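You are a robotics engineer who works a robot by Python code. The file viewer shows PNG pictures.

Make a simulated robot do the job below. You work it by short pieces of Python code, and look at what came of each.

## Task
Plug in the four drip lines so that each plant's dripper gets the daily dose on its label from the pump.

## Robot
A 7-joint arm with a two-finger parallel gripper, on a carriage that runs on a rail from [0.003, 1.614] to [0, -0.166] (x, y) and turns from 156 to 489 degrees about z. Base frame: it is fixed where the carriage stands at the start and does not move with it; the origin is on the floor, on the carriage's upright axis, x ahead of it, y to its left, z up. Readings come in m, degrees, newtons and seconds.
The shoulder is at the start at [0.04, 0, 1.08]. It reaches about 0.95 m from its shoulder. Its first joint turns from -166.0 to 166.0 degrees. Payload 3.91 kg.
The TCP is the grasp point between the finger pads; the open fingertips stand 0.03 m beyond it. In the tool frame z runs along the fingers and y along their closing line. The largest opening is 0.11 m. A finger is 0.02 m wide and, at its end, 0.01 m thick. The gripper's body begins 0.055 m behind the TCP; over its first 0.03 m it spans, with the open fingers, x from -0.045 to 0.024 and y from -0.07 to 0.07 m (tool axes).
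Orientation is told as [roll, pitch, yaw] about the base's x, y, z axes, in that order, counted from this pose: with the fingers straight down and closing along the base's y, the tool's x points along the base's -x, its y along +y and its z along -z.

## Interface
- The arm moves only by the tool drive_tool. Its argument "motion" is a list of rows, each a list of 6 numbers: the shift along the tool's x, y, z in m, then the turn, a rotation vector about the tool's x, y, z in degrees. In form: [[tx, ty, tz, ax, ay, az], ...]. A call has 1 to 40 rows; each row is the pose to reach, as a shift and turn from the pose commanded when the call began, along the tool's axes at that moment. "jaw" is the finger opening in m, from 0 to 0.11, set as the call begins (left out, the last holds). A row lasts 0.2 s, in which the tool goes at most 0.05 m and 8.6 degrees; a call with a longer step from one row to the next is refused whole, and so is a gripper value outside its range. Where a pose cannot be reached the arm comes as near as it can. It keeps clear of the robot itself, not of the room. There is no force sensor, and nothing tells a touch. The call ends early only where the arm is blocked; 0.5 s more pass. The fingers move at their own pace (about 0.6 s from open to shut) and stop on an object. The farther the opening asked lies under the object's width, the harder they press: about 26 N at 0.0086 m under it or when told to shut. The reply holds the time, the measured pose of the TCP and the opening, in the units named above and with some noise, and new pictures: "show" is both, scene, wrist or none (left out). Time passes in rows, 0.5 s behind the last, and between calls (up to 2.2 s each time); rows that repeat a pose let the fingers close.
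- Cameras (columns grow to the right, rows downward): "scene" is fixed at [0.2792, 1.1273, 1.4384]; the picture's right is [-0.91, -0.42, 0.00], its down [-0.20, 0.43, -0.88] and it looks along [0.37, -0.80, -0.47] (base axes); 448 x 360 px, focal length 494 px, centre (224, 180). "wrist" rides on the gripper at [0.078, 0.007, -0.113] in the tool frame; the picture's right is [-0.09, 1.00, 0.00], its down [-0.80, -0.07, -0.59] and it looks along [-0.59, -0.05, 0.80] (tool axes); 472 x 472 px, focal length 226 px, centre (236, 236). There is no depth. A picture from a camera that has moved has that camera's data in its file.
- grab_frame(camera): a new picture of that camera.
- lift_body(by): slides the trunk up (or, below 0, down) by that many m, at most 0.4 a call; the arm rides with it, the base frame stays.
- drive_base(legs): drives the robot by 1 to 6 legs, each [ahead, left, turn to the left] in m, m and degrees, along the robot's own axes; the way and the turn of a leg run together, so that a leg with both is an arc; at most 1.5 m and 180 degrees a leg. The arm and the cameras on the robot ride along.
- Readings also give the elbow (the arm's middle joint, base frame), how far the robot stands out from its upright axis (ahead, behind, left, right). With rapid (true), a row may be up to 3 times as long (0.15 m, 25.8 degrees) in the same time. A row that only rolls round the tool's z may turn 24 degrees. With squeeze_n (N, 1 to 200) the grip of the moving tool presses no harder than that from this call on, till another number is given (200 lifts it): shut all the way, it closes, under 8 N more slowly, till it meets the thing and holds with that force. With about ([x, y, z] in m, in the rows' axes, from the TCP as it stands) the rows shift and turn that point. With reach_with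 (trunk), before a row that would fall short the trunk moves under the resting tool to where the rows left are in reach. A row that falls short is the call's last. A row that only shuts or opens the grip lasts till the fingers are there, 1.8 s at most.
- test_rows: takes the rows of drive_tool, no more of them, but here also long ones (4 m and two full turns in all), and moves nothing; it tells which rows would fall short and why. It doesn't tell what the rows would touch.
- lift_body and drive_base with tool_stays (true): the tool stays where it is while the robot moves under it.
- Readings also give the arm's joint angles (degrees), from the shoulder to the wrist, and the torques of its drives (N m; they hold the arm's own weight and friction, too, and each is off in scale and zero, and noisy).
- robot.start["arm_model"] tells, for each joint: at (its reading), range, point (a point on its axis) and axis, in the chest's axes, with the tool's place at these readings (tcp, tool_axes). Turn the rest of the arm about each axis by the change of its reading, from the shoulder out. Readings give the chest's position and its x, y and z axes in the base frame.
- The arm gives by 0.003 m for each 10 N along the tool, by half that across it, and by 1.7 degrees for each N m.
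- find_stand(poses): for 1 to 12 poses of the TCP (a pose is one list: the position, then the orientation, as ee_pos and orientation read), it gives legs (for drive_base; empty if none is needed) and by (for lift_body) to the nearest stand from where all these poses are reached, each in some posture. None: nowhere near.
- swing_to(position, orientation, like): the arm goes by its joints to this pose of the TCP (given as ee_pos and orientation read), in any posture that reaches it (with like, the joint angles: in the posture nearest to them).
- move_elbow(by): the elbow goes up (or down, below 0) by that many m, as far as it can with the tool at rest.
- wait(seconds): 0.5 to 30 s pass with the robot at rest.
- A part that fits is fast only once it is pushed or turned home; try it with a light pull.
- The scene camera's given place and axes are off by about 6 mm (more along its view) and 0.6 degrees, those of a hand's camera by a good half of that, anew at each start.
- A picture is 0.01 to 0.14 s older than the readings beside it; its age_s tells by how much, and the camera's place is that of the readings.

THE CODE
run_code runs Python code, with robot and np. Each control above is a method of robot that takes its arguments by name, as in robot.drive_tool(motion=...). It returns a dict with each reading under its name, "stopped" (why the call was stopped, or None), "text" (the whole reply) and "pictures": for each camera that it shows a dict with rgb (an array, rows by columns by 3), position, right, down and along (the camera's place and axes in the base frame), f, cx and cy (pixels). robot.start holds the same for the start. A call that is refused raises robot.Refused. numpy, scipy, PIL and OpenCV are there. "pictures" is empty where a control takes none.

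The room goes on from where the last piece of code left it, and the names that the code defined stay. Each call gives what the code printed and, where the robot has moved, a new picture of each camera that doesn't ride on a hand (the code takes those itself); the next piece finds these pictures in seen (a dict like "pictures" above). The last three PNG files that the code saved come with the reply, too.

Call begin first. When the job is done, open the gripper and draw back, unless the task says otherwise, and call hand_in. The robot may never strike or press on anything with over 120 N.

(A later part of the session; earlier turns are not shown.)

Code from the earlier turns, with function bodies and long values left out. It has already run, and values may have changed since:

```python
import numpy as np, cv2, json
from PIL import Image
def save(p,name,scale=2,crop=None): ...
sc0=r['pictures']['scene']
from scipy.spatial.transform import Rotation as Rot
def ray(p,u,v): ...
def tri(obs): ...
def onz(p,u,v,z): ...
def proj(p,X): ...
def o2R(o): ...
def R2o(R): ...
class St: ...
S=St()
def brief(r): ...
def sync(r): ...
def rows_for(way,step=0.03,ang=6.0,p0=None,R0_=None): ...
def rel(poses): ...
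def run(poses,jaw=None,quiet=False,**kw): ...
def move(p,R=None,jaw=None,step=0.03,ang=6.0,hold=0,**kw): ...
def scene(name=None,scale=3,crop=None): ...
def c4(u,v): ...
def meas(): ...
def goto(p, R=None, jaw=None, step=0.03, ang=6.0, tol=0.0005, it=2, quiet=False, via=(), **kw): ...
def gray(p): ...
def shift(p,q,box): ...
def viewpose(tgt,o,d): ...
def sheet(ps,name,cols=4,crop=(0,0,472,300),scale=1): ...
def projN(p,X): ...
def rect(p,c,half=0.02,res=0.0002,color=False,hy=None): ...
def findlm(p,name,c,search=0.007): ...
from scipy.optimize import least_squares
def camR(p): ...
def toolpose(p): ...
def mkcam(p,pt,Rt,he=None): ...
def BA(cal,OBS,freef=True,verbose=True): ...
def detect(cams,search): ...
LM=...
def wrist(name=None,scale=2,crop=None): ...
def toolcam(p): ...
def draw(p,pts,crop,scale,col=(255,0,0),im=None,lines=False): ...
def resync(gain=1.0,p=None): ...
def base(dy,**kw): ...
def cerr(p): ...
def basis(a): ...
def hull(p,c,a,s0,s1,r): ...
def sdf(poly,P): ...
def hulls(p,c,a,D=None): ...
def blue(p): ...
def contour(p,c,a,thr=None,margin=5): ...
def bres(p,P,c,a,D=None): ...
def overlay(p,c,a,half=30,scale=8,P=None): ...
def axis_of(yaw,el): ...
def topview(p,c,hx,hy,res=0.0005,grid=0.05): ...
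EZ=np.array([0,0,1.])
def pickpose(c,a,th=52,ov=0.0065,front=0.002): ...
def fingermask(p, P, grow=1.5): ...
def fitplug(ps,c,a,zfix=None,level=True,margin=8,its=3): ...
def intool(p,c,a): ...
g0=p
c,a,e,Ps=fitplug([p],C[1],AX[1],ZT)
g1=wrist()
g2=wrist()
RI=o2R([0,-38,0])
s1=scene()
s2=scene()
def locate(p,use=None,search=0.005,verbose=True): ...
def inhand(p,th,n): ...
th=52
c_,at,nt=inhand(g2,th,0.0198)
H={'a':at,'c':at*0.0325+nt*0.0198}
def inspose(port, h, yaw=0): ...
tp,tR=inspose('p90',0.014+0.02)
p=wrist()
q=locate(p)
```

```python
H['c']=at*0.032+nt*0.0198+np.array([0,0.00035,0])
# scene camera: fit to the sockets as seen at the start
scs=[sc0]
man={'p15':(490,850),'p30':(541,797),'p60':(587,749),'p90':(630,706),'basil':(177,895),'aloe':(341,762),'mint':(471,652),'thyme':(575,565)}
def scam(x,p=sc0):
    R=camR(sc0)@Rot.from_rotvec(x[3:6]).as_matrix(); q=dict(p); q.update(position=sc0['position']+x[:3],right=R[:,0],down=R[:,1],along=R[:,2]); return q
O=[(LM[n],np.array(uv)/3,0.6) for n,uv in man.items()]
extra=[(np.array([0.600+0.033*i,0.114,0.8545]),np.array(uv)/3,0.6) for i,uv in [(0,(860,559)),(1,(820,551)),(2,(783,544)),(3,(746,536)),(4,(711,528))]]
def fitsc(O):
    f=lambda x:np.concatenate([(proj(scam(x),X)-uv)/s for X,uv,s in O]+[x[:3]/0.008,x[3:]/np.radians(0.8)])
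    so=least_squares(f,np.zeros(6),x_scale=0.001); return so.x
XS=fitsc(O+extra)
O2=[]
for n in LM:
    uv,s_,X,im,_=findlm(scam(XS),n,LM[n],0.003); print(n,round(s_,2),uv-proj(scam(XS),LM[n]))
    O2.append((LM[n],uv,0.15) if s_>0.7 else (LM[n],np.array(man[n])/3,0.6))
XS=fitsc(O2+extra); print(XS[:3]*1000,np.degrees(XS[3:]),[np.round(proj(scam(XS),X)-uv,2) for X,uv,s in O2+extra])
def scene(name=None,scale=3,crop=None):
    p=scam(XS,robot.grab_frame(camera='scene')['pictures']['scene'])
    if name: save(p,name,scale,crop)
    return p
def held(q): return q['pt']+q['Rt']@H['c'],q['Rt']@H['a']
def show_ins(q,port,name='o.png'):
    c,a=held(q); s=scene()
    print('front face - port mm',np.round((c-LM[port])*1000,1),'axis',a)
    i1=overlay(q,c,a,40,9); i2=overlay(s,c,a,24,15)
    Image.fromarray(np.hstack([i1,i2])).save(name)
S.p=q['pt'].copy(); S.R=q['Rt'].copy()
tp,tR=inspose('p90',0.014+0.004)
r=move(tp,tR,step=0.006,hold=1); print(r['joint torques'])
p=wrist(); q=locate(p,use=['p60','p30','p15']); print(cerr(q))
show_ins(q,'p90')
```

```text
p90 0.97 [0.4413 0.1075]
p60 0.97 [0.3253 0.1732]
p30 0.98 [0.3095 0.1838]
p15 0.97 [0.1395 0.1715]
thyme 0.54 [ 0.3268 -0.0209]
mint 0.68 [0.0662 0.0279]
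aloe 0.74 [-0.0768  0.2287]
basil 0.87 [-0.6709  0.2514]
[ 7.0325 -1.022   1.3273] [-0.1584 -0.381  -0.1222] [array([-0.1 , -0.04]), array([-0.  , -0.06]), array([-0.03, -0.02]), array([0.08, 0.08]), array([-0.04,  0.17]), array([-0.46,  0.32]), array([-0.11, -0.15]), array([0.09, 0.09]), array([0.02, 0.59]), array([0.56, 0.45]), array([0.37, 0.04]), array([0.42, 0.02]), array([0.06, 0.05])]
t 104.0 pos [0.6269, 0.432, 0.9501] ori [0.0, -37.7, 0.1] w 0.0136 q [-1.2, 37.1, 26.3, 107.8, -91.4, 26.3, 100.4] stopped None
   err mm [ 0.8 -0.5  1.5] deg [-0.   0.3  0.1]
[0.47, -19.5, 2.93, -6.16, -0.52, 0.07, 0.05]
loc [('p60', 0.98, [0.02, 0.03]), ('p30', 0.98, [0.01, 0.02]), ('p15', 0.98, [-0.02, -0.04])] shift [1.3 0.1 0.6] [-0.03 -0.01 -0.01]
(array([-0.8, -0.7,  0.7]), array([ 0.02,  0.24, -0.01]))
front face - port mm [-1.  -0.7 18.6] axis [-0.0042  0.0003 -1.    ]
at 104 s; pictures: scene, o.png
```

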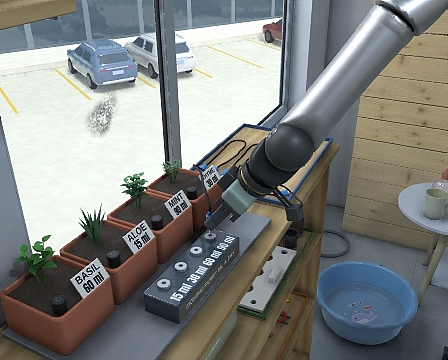

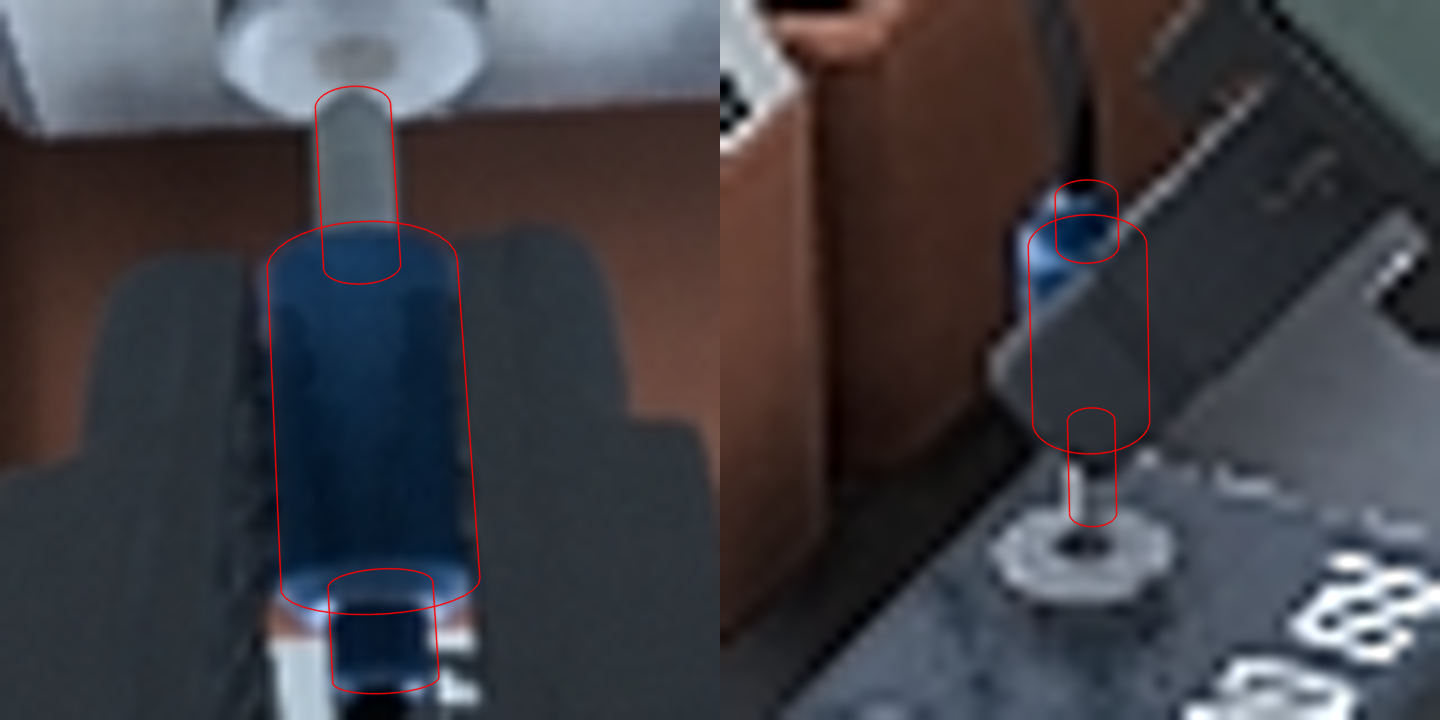

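```python
H['c']=at*0.0322+nt*0.0204+np.array([0,0.0003,0])
def step_report(port,use,r):
    p=wrist(); q=locate(p,use=use,verbose=False); c,a=held(q)
    print('cmd h %.1f'%((S.p+S.R@H['c']-LM[port])[2]*1000),'| face-port',np.round((c-LM[port])*1000,1),'err',*cerr(q),'tq',r['joint torques'],r['width'],r['stopped'])
    return q
c,a=held(q); d=LM['p90']-c; d[2]=0; print(d)
Q=[]
use=['p60','p30','p15']
r=move(S.p+d+[0,0,-0.003],quiet=True,hold=1); Q.append(step_report('p90',use,r))
for k in range(3):
    r=move(S.p+[0,0,-0.003],quiet=True,step=0.0015,hold=1); Q.append(step_report('p90',use,r))
sheet(Q,'g.png',4,(205,150,265,250),8)
```

```text
[0.0004 0.0007 0.    ]
cmd h 14.8 | face-port [ 0.5 -0.4 15.2] err [-0.3 -1.1  0.5] [ 0.    0.27 -0.03] tq [0.38, -19.52, 2.99, -6.25, -0.45, 0.07, 0.04] 0.0136 None
cmd h 11.8 | face-port [ 0.8  0.4 12. ] err [ 0.  -0.4  0.3] [0.02 0.31 0.09] tq [0.23, -18.53, 3.0, -6.02, -0.55, 0.01, 0.1] 0.0136 None
cmd h 8.8 | face-port [ 0.5 -0.1 10.5] err [-0.3 -0.8  1.8] [-0.08  0.23 -0.07] tq [-0.56, -17.98, 3.14, -5.77, -0.4, -0.11, 0.12] 0.0136 None
cmd h 5.8 | face-port [ 0.8 -0.1  8.7] err [ 0.  -0.8  3. ] [-0.05  0.3  -0.  ] tq [-0.2, -17.2, 2.91, -5.64, -0.41, -0.1, 0.01] 0.0136 None
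at 107 s; pictures: scene, g.png
```

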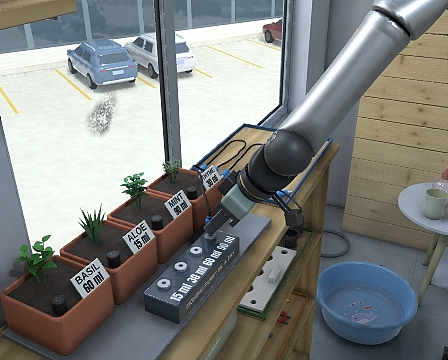

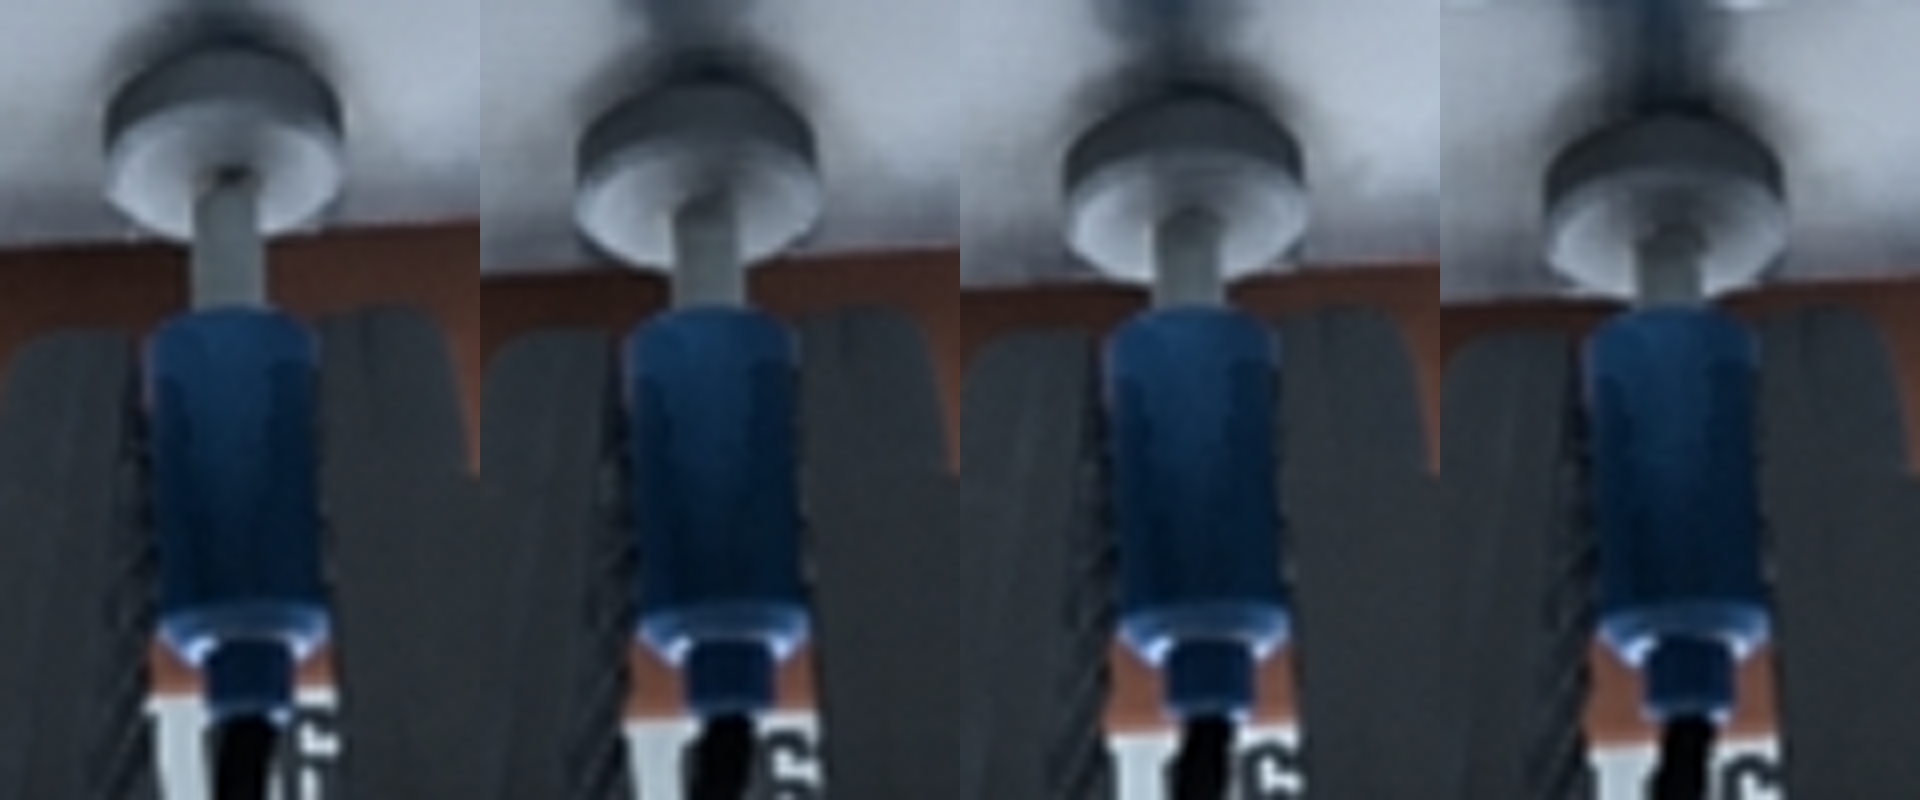

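```python
Q=[]
for k in range(5):
    r=move(S.p+[0,0,-0.002],quiet=True,step=0.001,hold=1); Q.append(step_report('p90',use,r))
    if r['stopped'] or cerr(Q[-1])[0][2]>7: break
sheet(Q,'g.png',5,(205,150,265,250),6)
```

```text
cmd h 3.8 | face-port [ 0.8 -0.2  6.3] err [-0.1 -0.9  2.6] [-0.03  0.2   0.01] tq [-0.51, -17.19, 2.58, -5.19, -0.02, -0.13, -0.01] 0.0136 None
cmd h 1.8 | face-port [ 0.6 -0.2  5.4] err [-0.4 -0.8  3.6] [-0.01  0.03 -0.01] tq [-0.64, -15.8, 2.82, -4.5, -0.22, -0.19, 0.06] 0.0136 None
cmd h -0.2 | face-port [ 0.5 -0.1  4.2] err [-0.5 -0.7  4.4] [-0.12  0.03 -0.09] tq [-0.73, -14.33, 2.92, -3.9, -0.08, -0.49, 0.04] 0.0136 None
cmd h -2.2 | face-port [ 0.1 -0.3  2.3] err [-1.  -0.9  4.4] [-0.11 -0.2  -0.  ] tq [-0.6, -14.2, 2.86, -4.12, 0.0, -0.6, 0.03] 0.0136 None
cmd h -4.2 | face-port [ 0.1 -0.3  0.8] err [-1. -1.  5.] [-0.08 -0.16  0.06] tq [-0.99, -14.3, 2.96, -3.38, 0.01, -0.55, -0.01] 0.0136 None
at 112 s; pictures: scene, g.png
```

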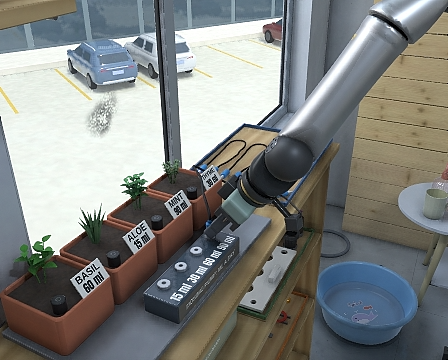

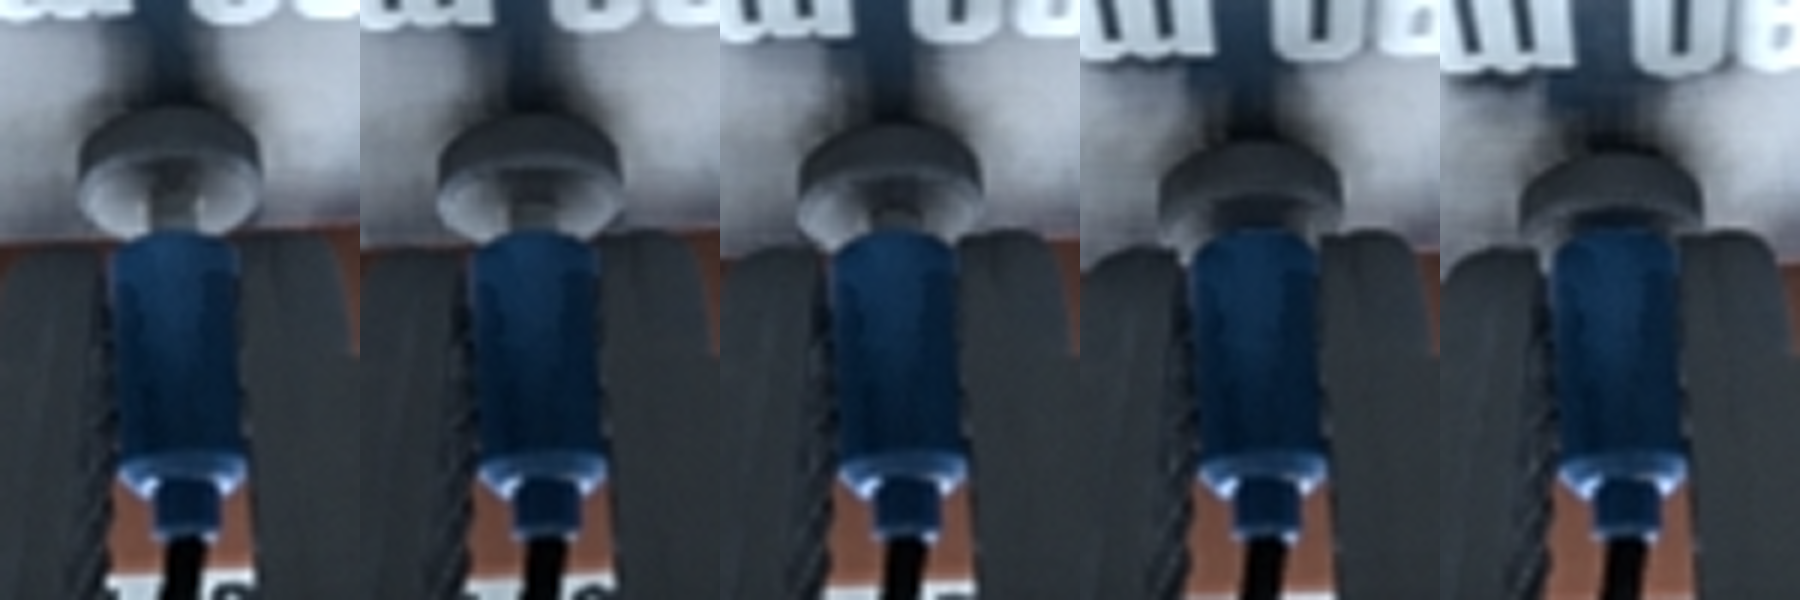

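```python
Q=[]
for k in range(3):
    r=move(S.p+[0,0,-0.0017],quiet=True,step=0.001,hold=1); Q.append(step_report('p90',use,r))
    if r['stopped'] or cerr(Q[-1])[0][2]>9: break
sheet(Q,'g.png',3,(205,150,265,250),8)
```

```text
cmd h -5.9 | face-port [-0.6 -0.6  0.3] err [-1.7 -1.2  6.1] [-0.12 -0.3  -0.01] tq [-0.8, -13.64, 2.74, -3.0, -0.07, -0.57, 0.09] 0.0136 None
cmd h -7.6 | face-port [-0.2 -0.4  0. ] err [-1.4 -1.   7.5] [-0.1  -0.37  0.06] tq [-0.96, -11.29, 2.34, -2.6, 0.03, -0.94, 0.07] 0.0136 None
cmd h -9.3 | face-port [-0.2 -0.3  0. ] err [-1.4 -1.   9.1] [-0.16 -0.53  0.06] tq [-1.48, -9.91, 2.44, -2.12, 0.07, -1.12, 0.09] 0.0136 None
at 114 s; pictures: scene, g.png
```

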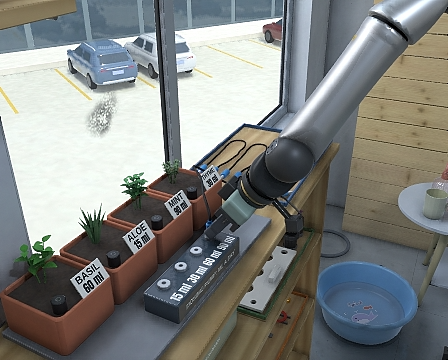

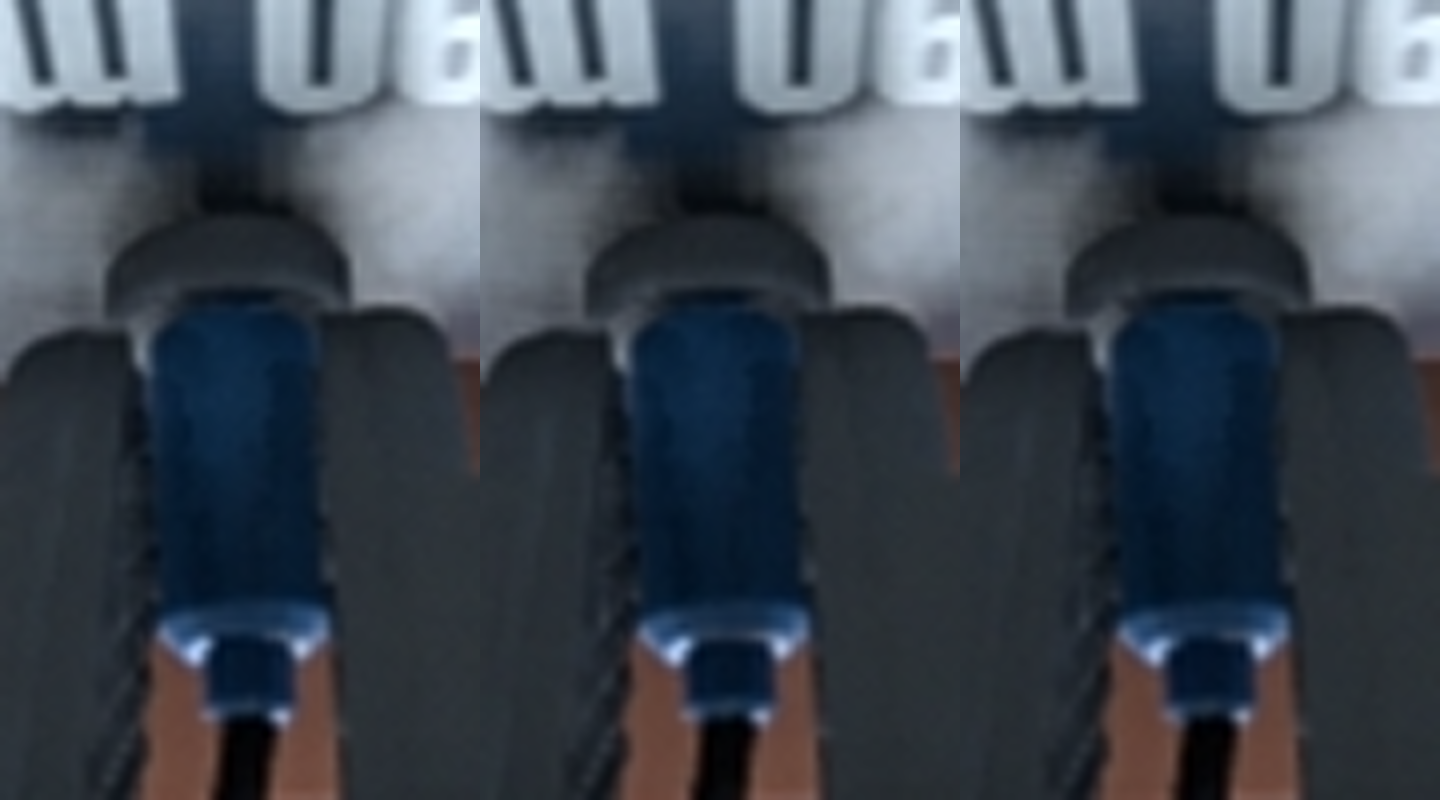

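```python
def seth(port,h,step=0.002):
    z=(S.p+S.R@H['c']-LM[port])[2]
    return move(S.p+[0,0,h-z],quiet=True,step=step,hold=1)
for h in (-0.001,0.0015,0.0025):
    r=seth('p90',h); q=step_report('p90',use,r)
```

```text
cmd h -1.0 | face-port [-0.4 -0.4  0.2] err [-1.2 -1.   1.3] [-0.16  0.29  0.  ] tq [-0.34, -19.07, 4.13, -7.01, -0.51, -0.27, 0.06] 0.0136 None
cmd h 1.5 | face-port [ 0.1 -0.3  0.2] err [-0.5 -1.  -1.1] [-0.1   0.7   0.13] tq [0.44, -24.63, 4.41, -10.07, -1.12, 0.23, 0.05] 0.0136 None
cmd h 2.5 | face-port [ 0.1 -0.3  0.2] err [-0.5 -1.  -2. ] [-0.06  0.79  0.11] tq [0.42, -23.85, 3.83, -10.06, -1.15, 0.31, 0.11] 0.0136 None
at 117 s; pictures: scene
```

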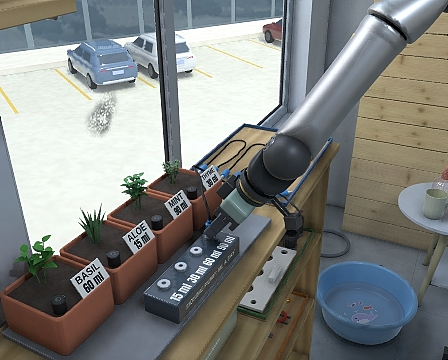

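```python
seth('p90',-0.005); r=seth('p90',-0.0005); q=step_report('p90',use,r)
run([(S.p,S.R)]*3,jaw=0.028,quiet=True)
r=move(S.p+[-0.035,0,0.02],step=0.01,quiet=True)
a1=wrist()
r=move(S.p+[-0.04,0,0.07],step=0.02)
a2=wrist(); s=scene('s.png',4,(100,60,380,320))
sheet([a1,a2],'w.png',2,(0,0,472,300),2)
```

```text
cmd h -0.5 | face-port [-0.  -0.3  0.2] err [-0.8 -1.   0.8] [-0.04  0.3   0.09] tq [-0.18, -19.27, 3.2, -6.41, -0.5, 0.15, 0.03] 0.0136 None
t 122.4 pos [0.552, 0.4323, 1.0224] ori [0.0, -37.6, 0.0] w 0.0276 q [0.7, 21.7, 30.5, 118.7, -78.4, 26.4, 93.7] stopped None
   err mm [ 0.5 -0.9  2.1] deg [ 0.   0.4 -0. ]
at 122 s; pictures: scene, s.png, w.png
```

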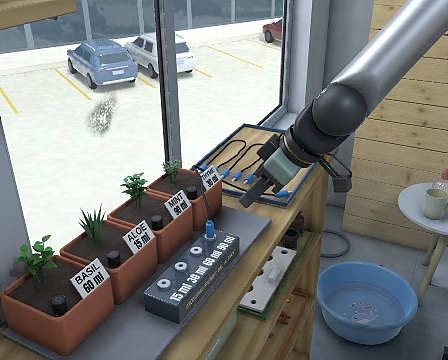

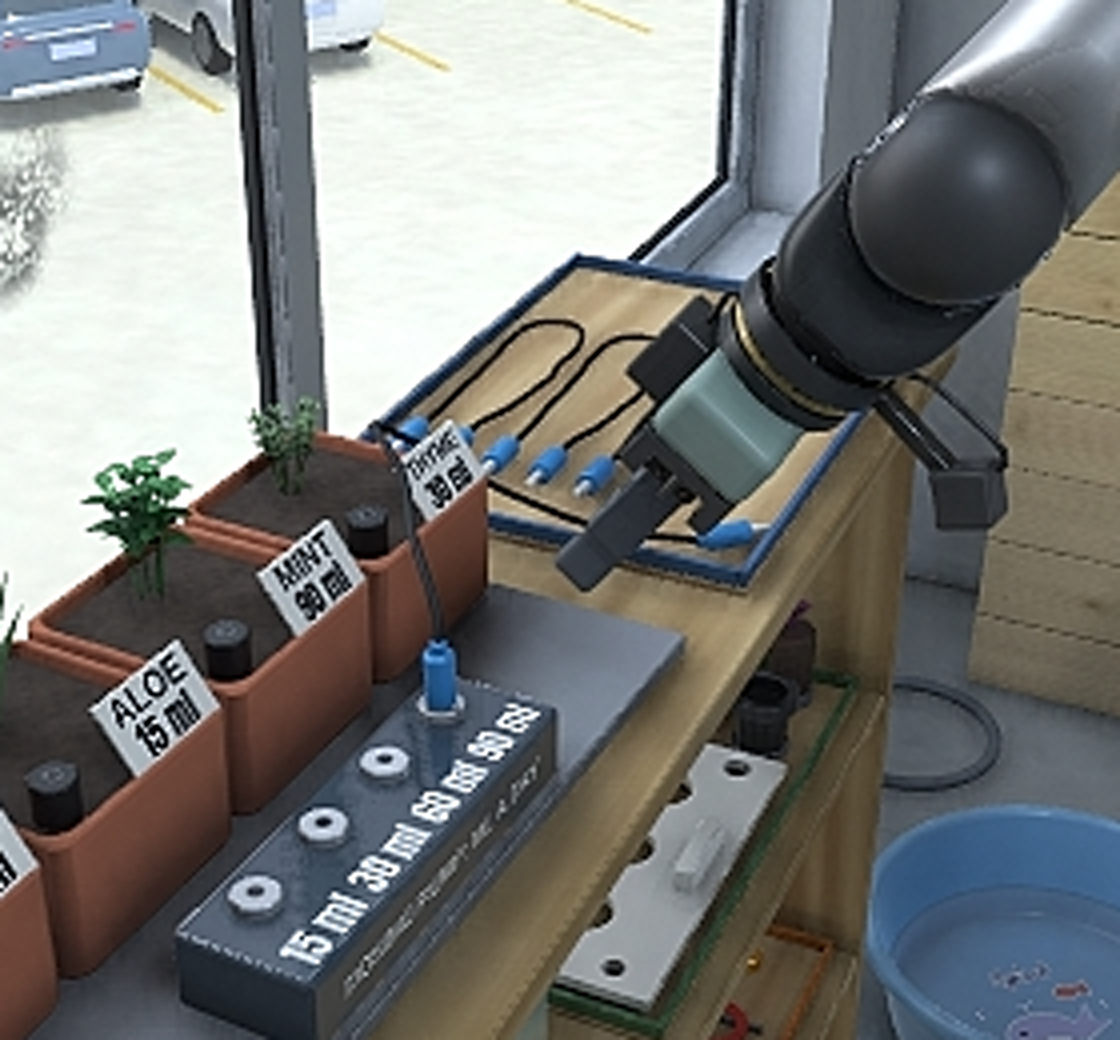

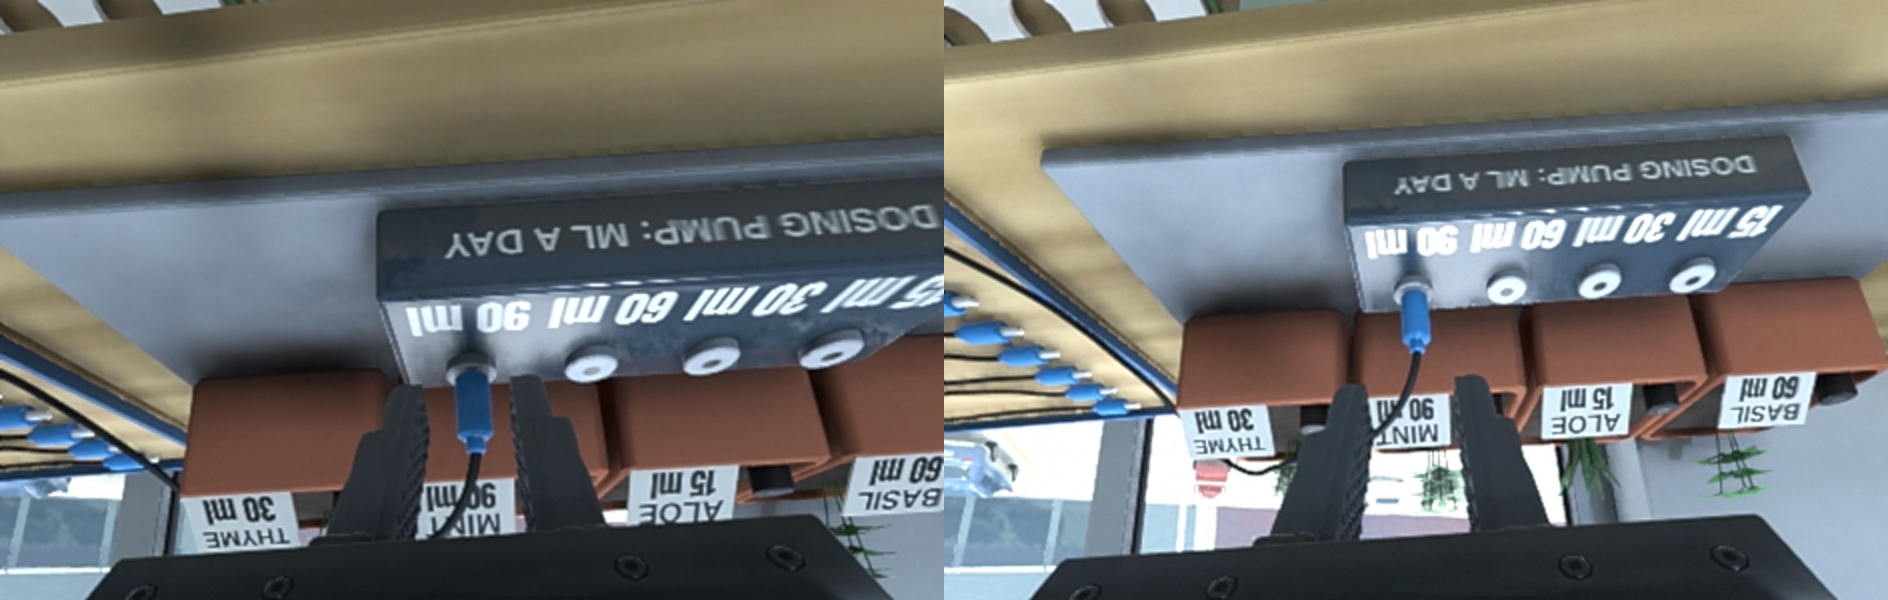

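```python
r=move([0.54,0.36,1.10],jaw=0.11,quiet=True)
r=move([0.60,0.22,1.10],o2R([0,0,0]))
b1=wrist('w.png',3,(0,0,472,300))
r=move([0.60,0.16,0.97],o2R([0,0,-30]))
b2=wrist('w2.png',3,(0,0,472,300))
Image.fromarray(topview(b1,[0.70,0.25,0.8545],0.18,0.28)).save('top.png')
```

```text
t 125.5 pos [0.6016, 0.2184, 1.0998] ori [0.5, 0.3, 0.2] w 0.1099 q [32.6, 34.4, 44.8, 82.8, -24.1, 73.0, 14.5] stopped None
   err mm [ 1.6 -1.6 -0.2] deg [0.5 0.3 0.2]
t 126.9 pos [0.5996, 0.1587, 0.97] ori [-0.5, 0.3, -30.0] w 0.1099 q [31.7, 40.9, 33.2, 90.4, -25.6, 56.8, 39.8] stopped None
   err mm [-0.4 -1.3  0. ] deg [-0.28  0.51  0.  ]
at 127 s; pictures: scene, w.png, w2.png, top.png
```

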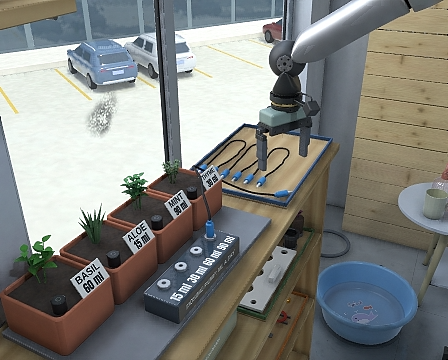

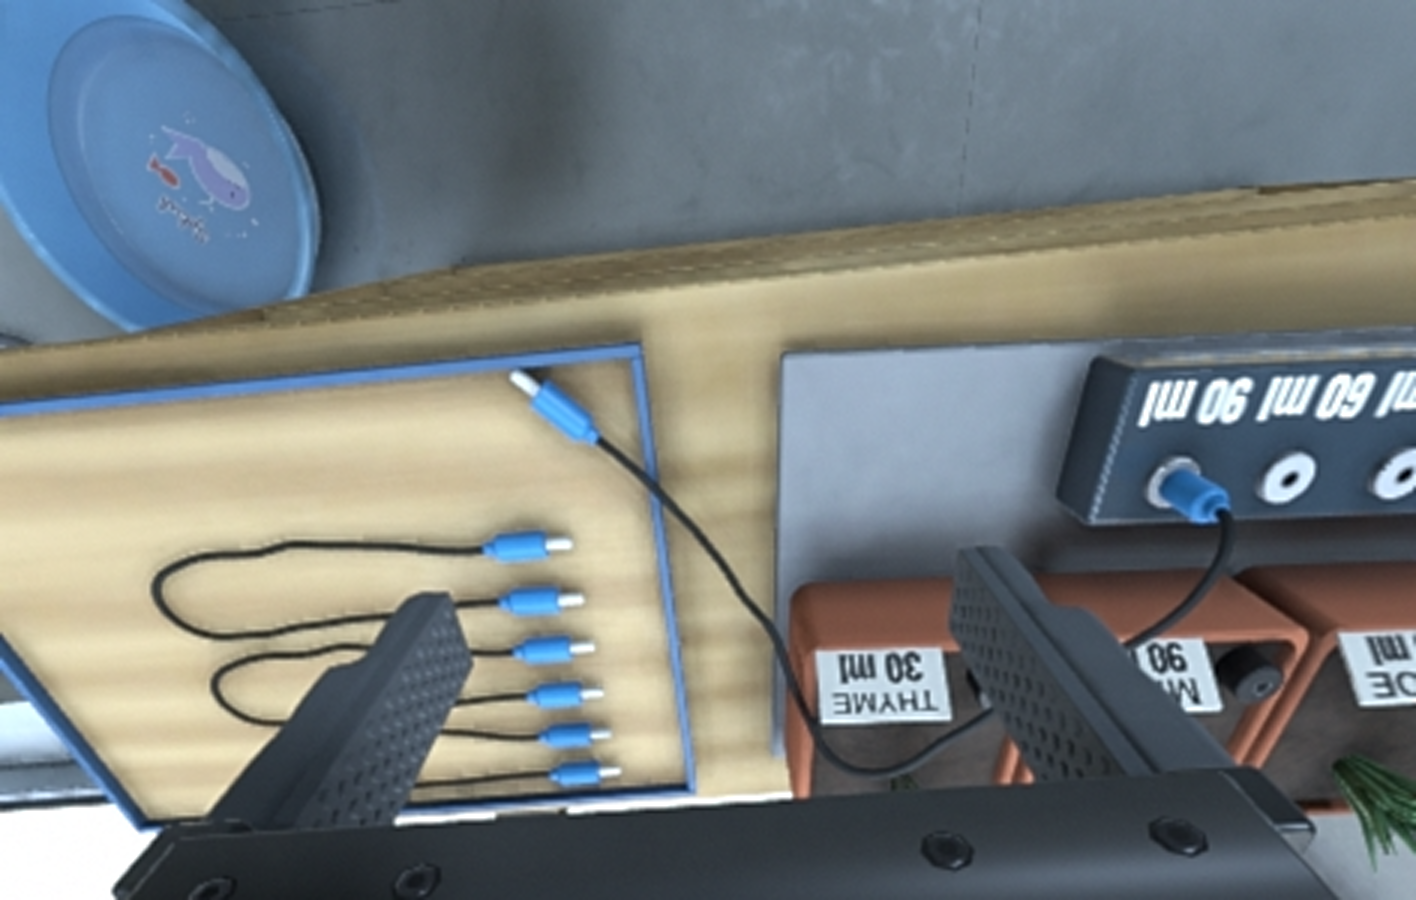

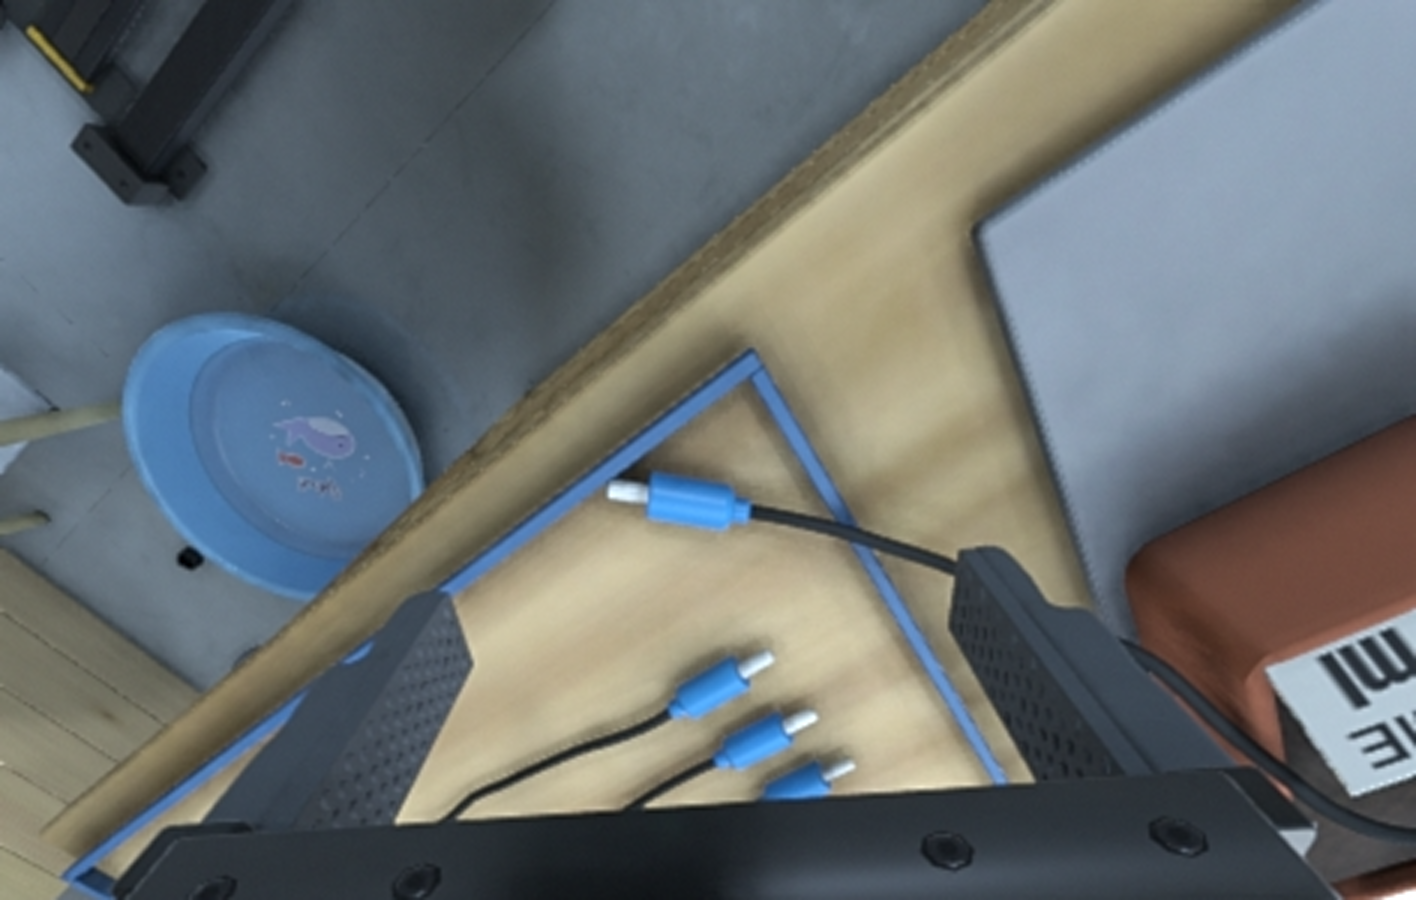

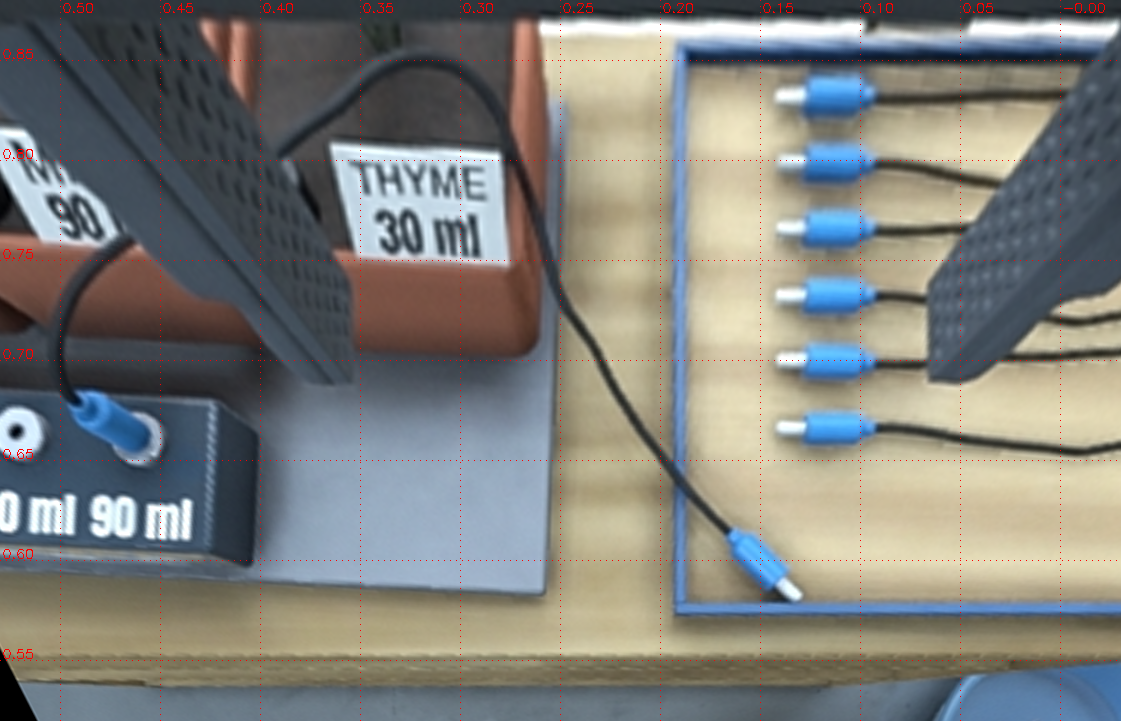

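```python
def ony(p,u,v,y):
    o,d=ray(p,u,v);return o+d*(y-o[1])/d[1]
Rr=o2R([0,-37.7,0]); pr=np.array([0.5515,0.433,1.021])
for n,(u,v),dy in [('box front low',(660,402),.02),('box front top',(628,372),.02),('box rear top',(700,296),-.02),('cam1',(935,470),.025),('cam2',(1005,465),-.01),('cam3',(1000,525),.0),('cam4',(940,530),.025),('cable',(1005,440),.007),('flange top',(760,262),0),('flange low',(868,410),0),('sphere top',(925,95),0),('sphere low',(1000,300),0),('body low',(705,535),.07),('body up',(620,457),.07),('green up',(652,418),.07),('green low',(745,502),.07)]:
    X=ony(s,100+u/4,60+v/4,0.433+dy); print(n,Rr.T@(X-pr))
c,a,e,Ps=fitplug([b1,b2],[0.591,0.141,0.8545],[-0.68,-0.73,0],None,level=False); print(c,a,e,np.degrees(np.arctan2(a[1],a[0])))
cB,aB=c,a
Image.fromarray(np.hstack([overlay(p,c,a,35,10,P) for p,P in zip([b1,b2],Ps)])).save('o.png')
# tube heights: sample along rays of b1, and find where b2 shows the tube
t2=np.array([(750,512),(800,519),(860,536),(950,568),(1125,643),(1200,700),(1290,787),(1350,820),(1410,835)])/3
for u,v in [(620,455),(655,490),(700,540),(735,585),(770,630),(790,680),(815,735),(840,765),(875,776)]:
    best=None
    for z in np.arange(0.85,1.05,0.001):
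        X=onz(b1,u/3,v/3,z); uv=proj(b2,X)
        A=t2[:-1];d=t2[1:]-A;t=np.clip(((uv-A)*d).sum(1)/(d*d).sum(1),0,1);e=np.linalg.norm(uv-A-t[:,None]*d,axis=1).min()
        if best is None or e<best[0]: best=(e,X)
    print(round(best[0],1),best[1])
```

```text
box front low [-0.0282  0.02   -0.0651]
box front top [-0.0459  0.02   -0.0647]
box rear top [-0.0465 -0.02   -0.09  ]
cam1 [ 0.0632  0.025  -0.1324]
cam2 [ 0.0851 -0.01   -0.1365]
cam3 [ 0.1003  0.     -0.1215]
cam4 [ 0.0822  0.025  -0.1154]
cable [ 0.0746  0.007  -0.1527]
flange top [-0.039   0.     -0.1307]
flange low [ 0.0322  0.     -0.1172]
sphere top [-0.0391  0.     -0.2249]
sphere low [ 0.0343  0.     -0.1886]
body low [ 0.0184  0.07   -0.0683]
body up [-0.0254  0.07   -0.0666]
green up [-0.0274  0.07   -0.0894]
green low [ 0.0193  0.07   -0.0915]
[0.5899 0.1429 0.8592] [-0.7357 -0.6343  0.2377] 0.12691401388749218 -139.23196581096698
0.0 [0.6191 0.177  0.866 ]
0.0 [0.6422 0.1905 0.852 ]
0.1 [0.6725 0.2116 0.85  ]
0.0 [0.6258 0.227  1.005 ]
0.0 [0.6851 0.2429 0.933 ]
0.0 [0.7071 0.2508 0.943 ]
0.0 [0.7485 0.2643 0.934 ]
0.0 [0.7632 0.2762 0.942 ]
12.0 [0.7882 0.2994 0.925 ]
at 127 s; pictures: o.png
```

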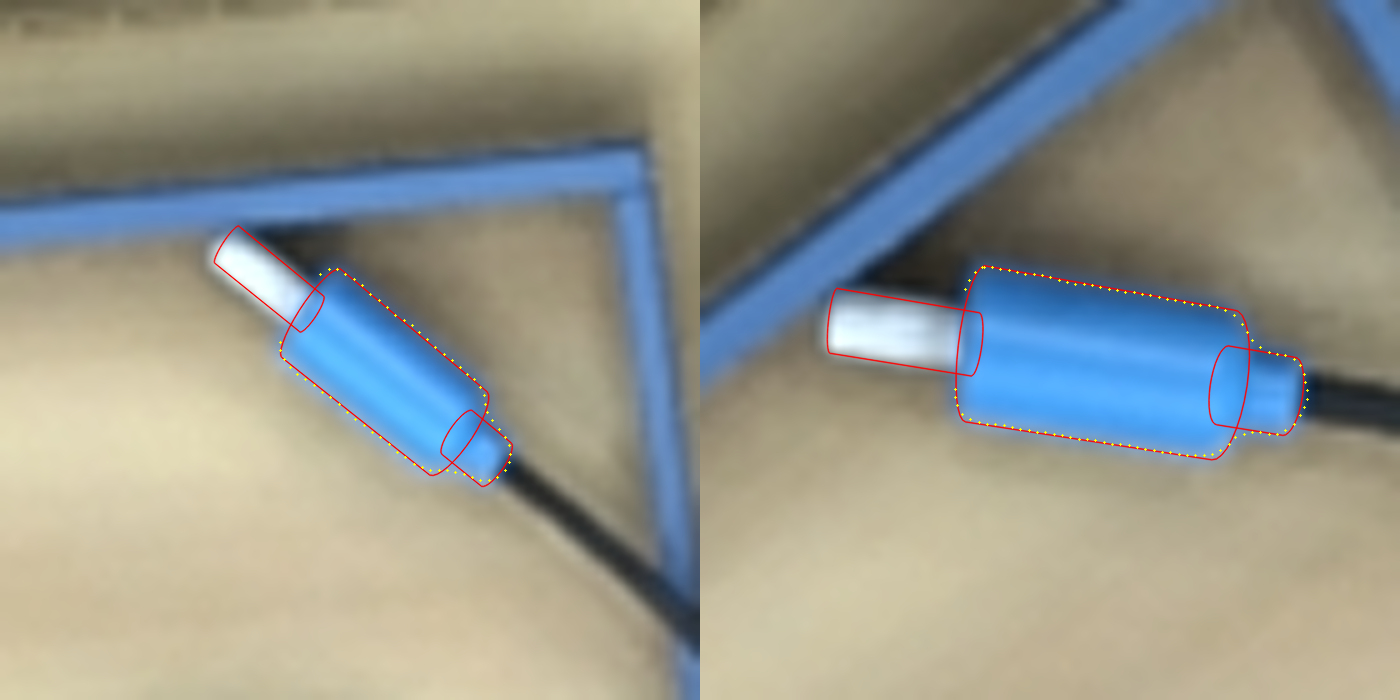

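```python
r=move([0.575,0.175,0.915],o2R([0,-35,-45]))
b3=wrist('w.png',3,(0,0,472,300))
c,a,e,Ps=fitplug([b1,b2,b3],[0.591,0.141,0.8545],[-0.68,-0.73,0],None,level=False); print(c,a,e,np.degrees(np.arctan2(a[1],a[0])))
cB,aB=c,a
Image.fromarray(np.hstack([overlay(p,c,a,35,8,P) for p,P in zip([b1,b2,b3],Ps)])).save('o.png')
```

```text
t 128.7 pos [0.5743, 0.1742, 0.9155] ori [0.1, -34.6, -45.2] w 0.1099 q [-7.3, 33.4, -7.5, 116.8, -76.2, 21.3, 118.2] stopped None
   err mm [-0.7 -0.8  0.5] deg [ 0.34  0.22 -0.14]
[0.5907 0.1415 0.8548] [-0.6975 -0.7165 -0.0087] 0.2176819601432771 -134.23089574406333
at 129 s; pictures: scene, w.png, o.png
```

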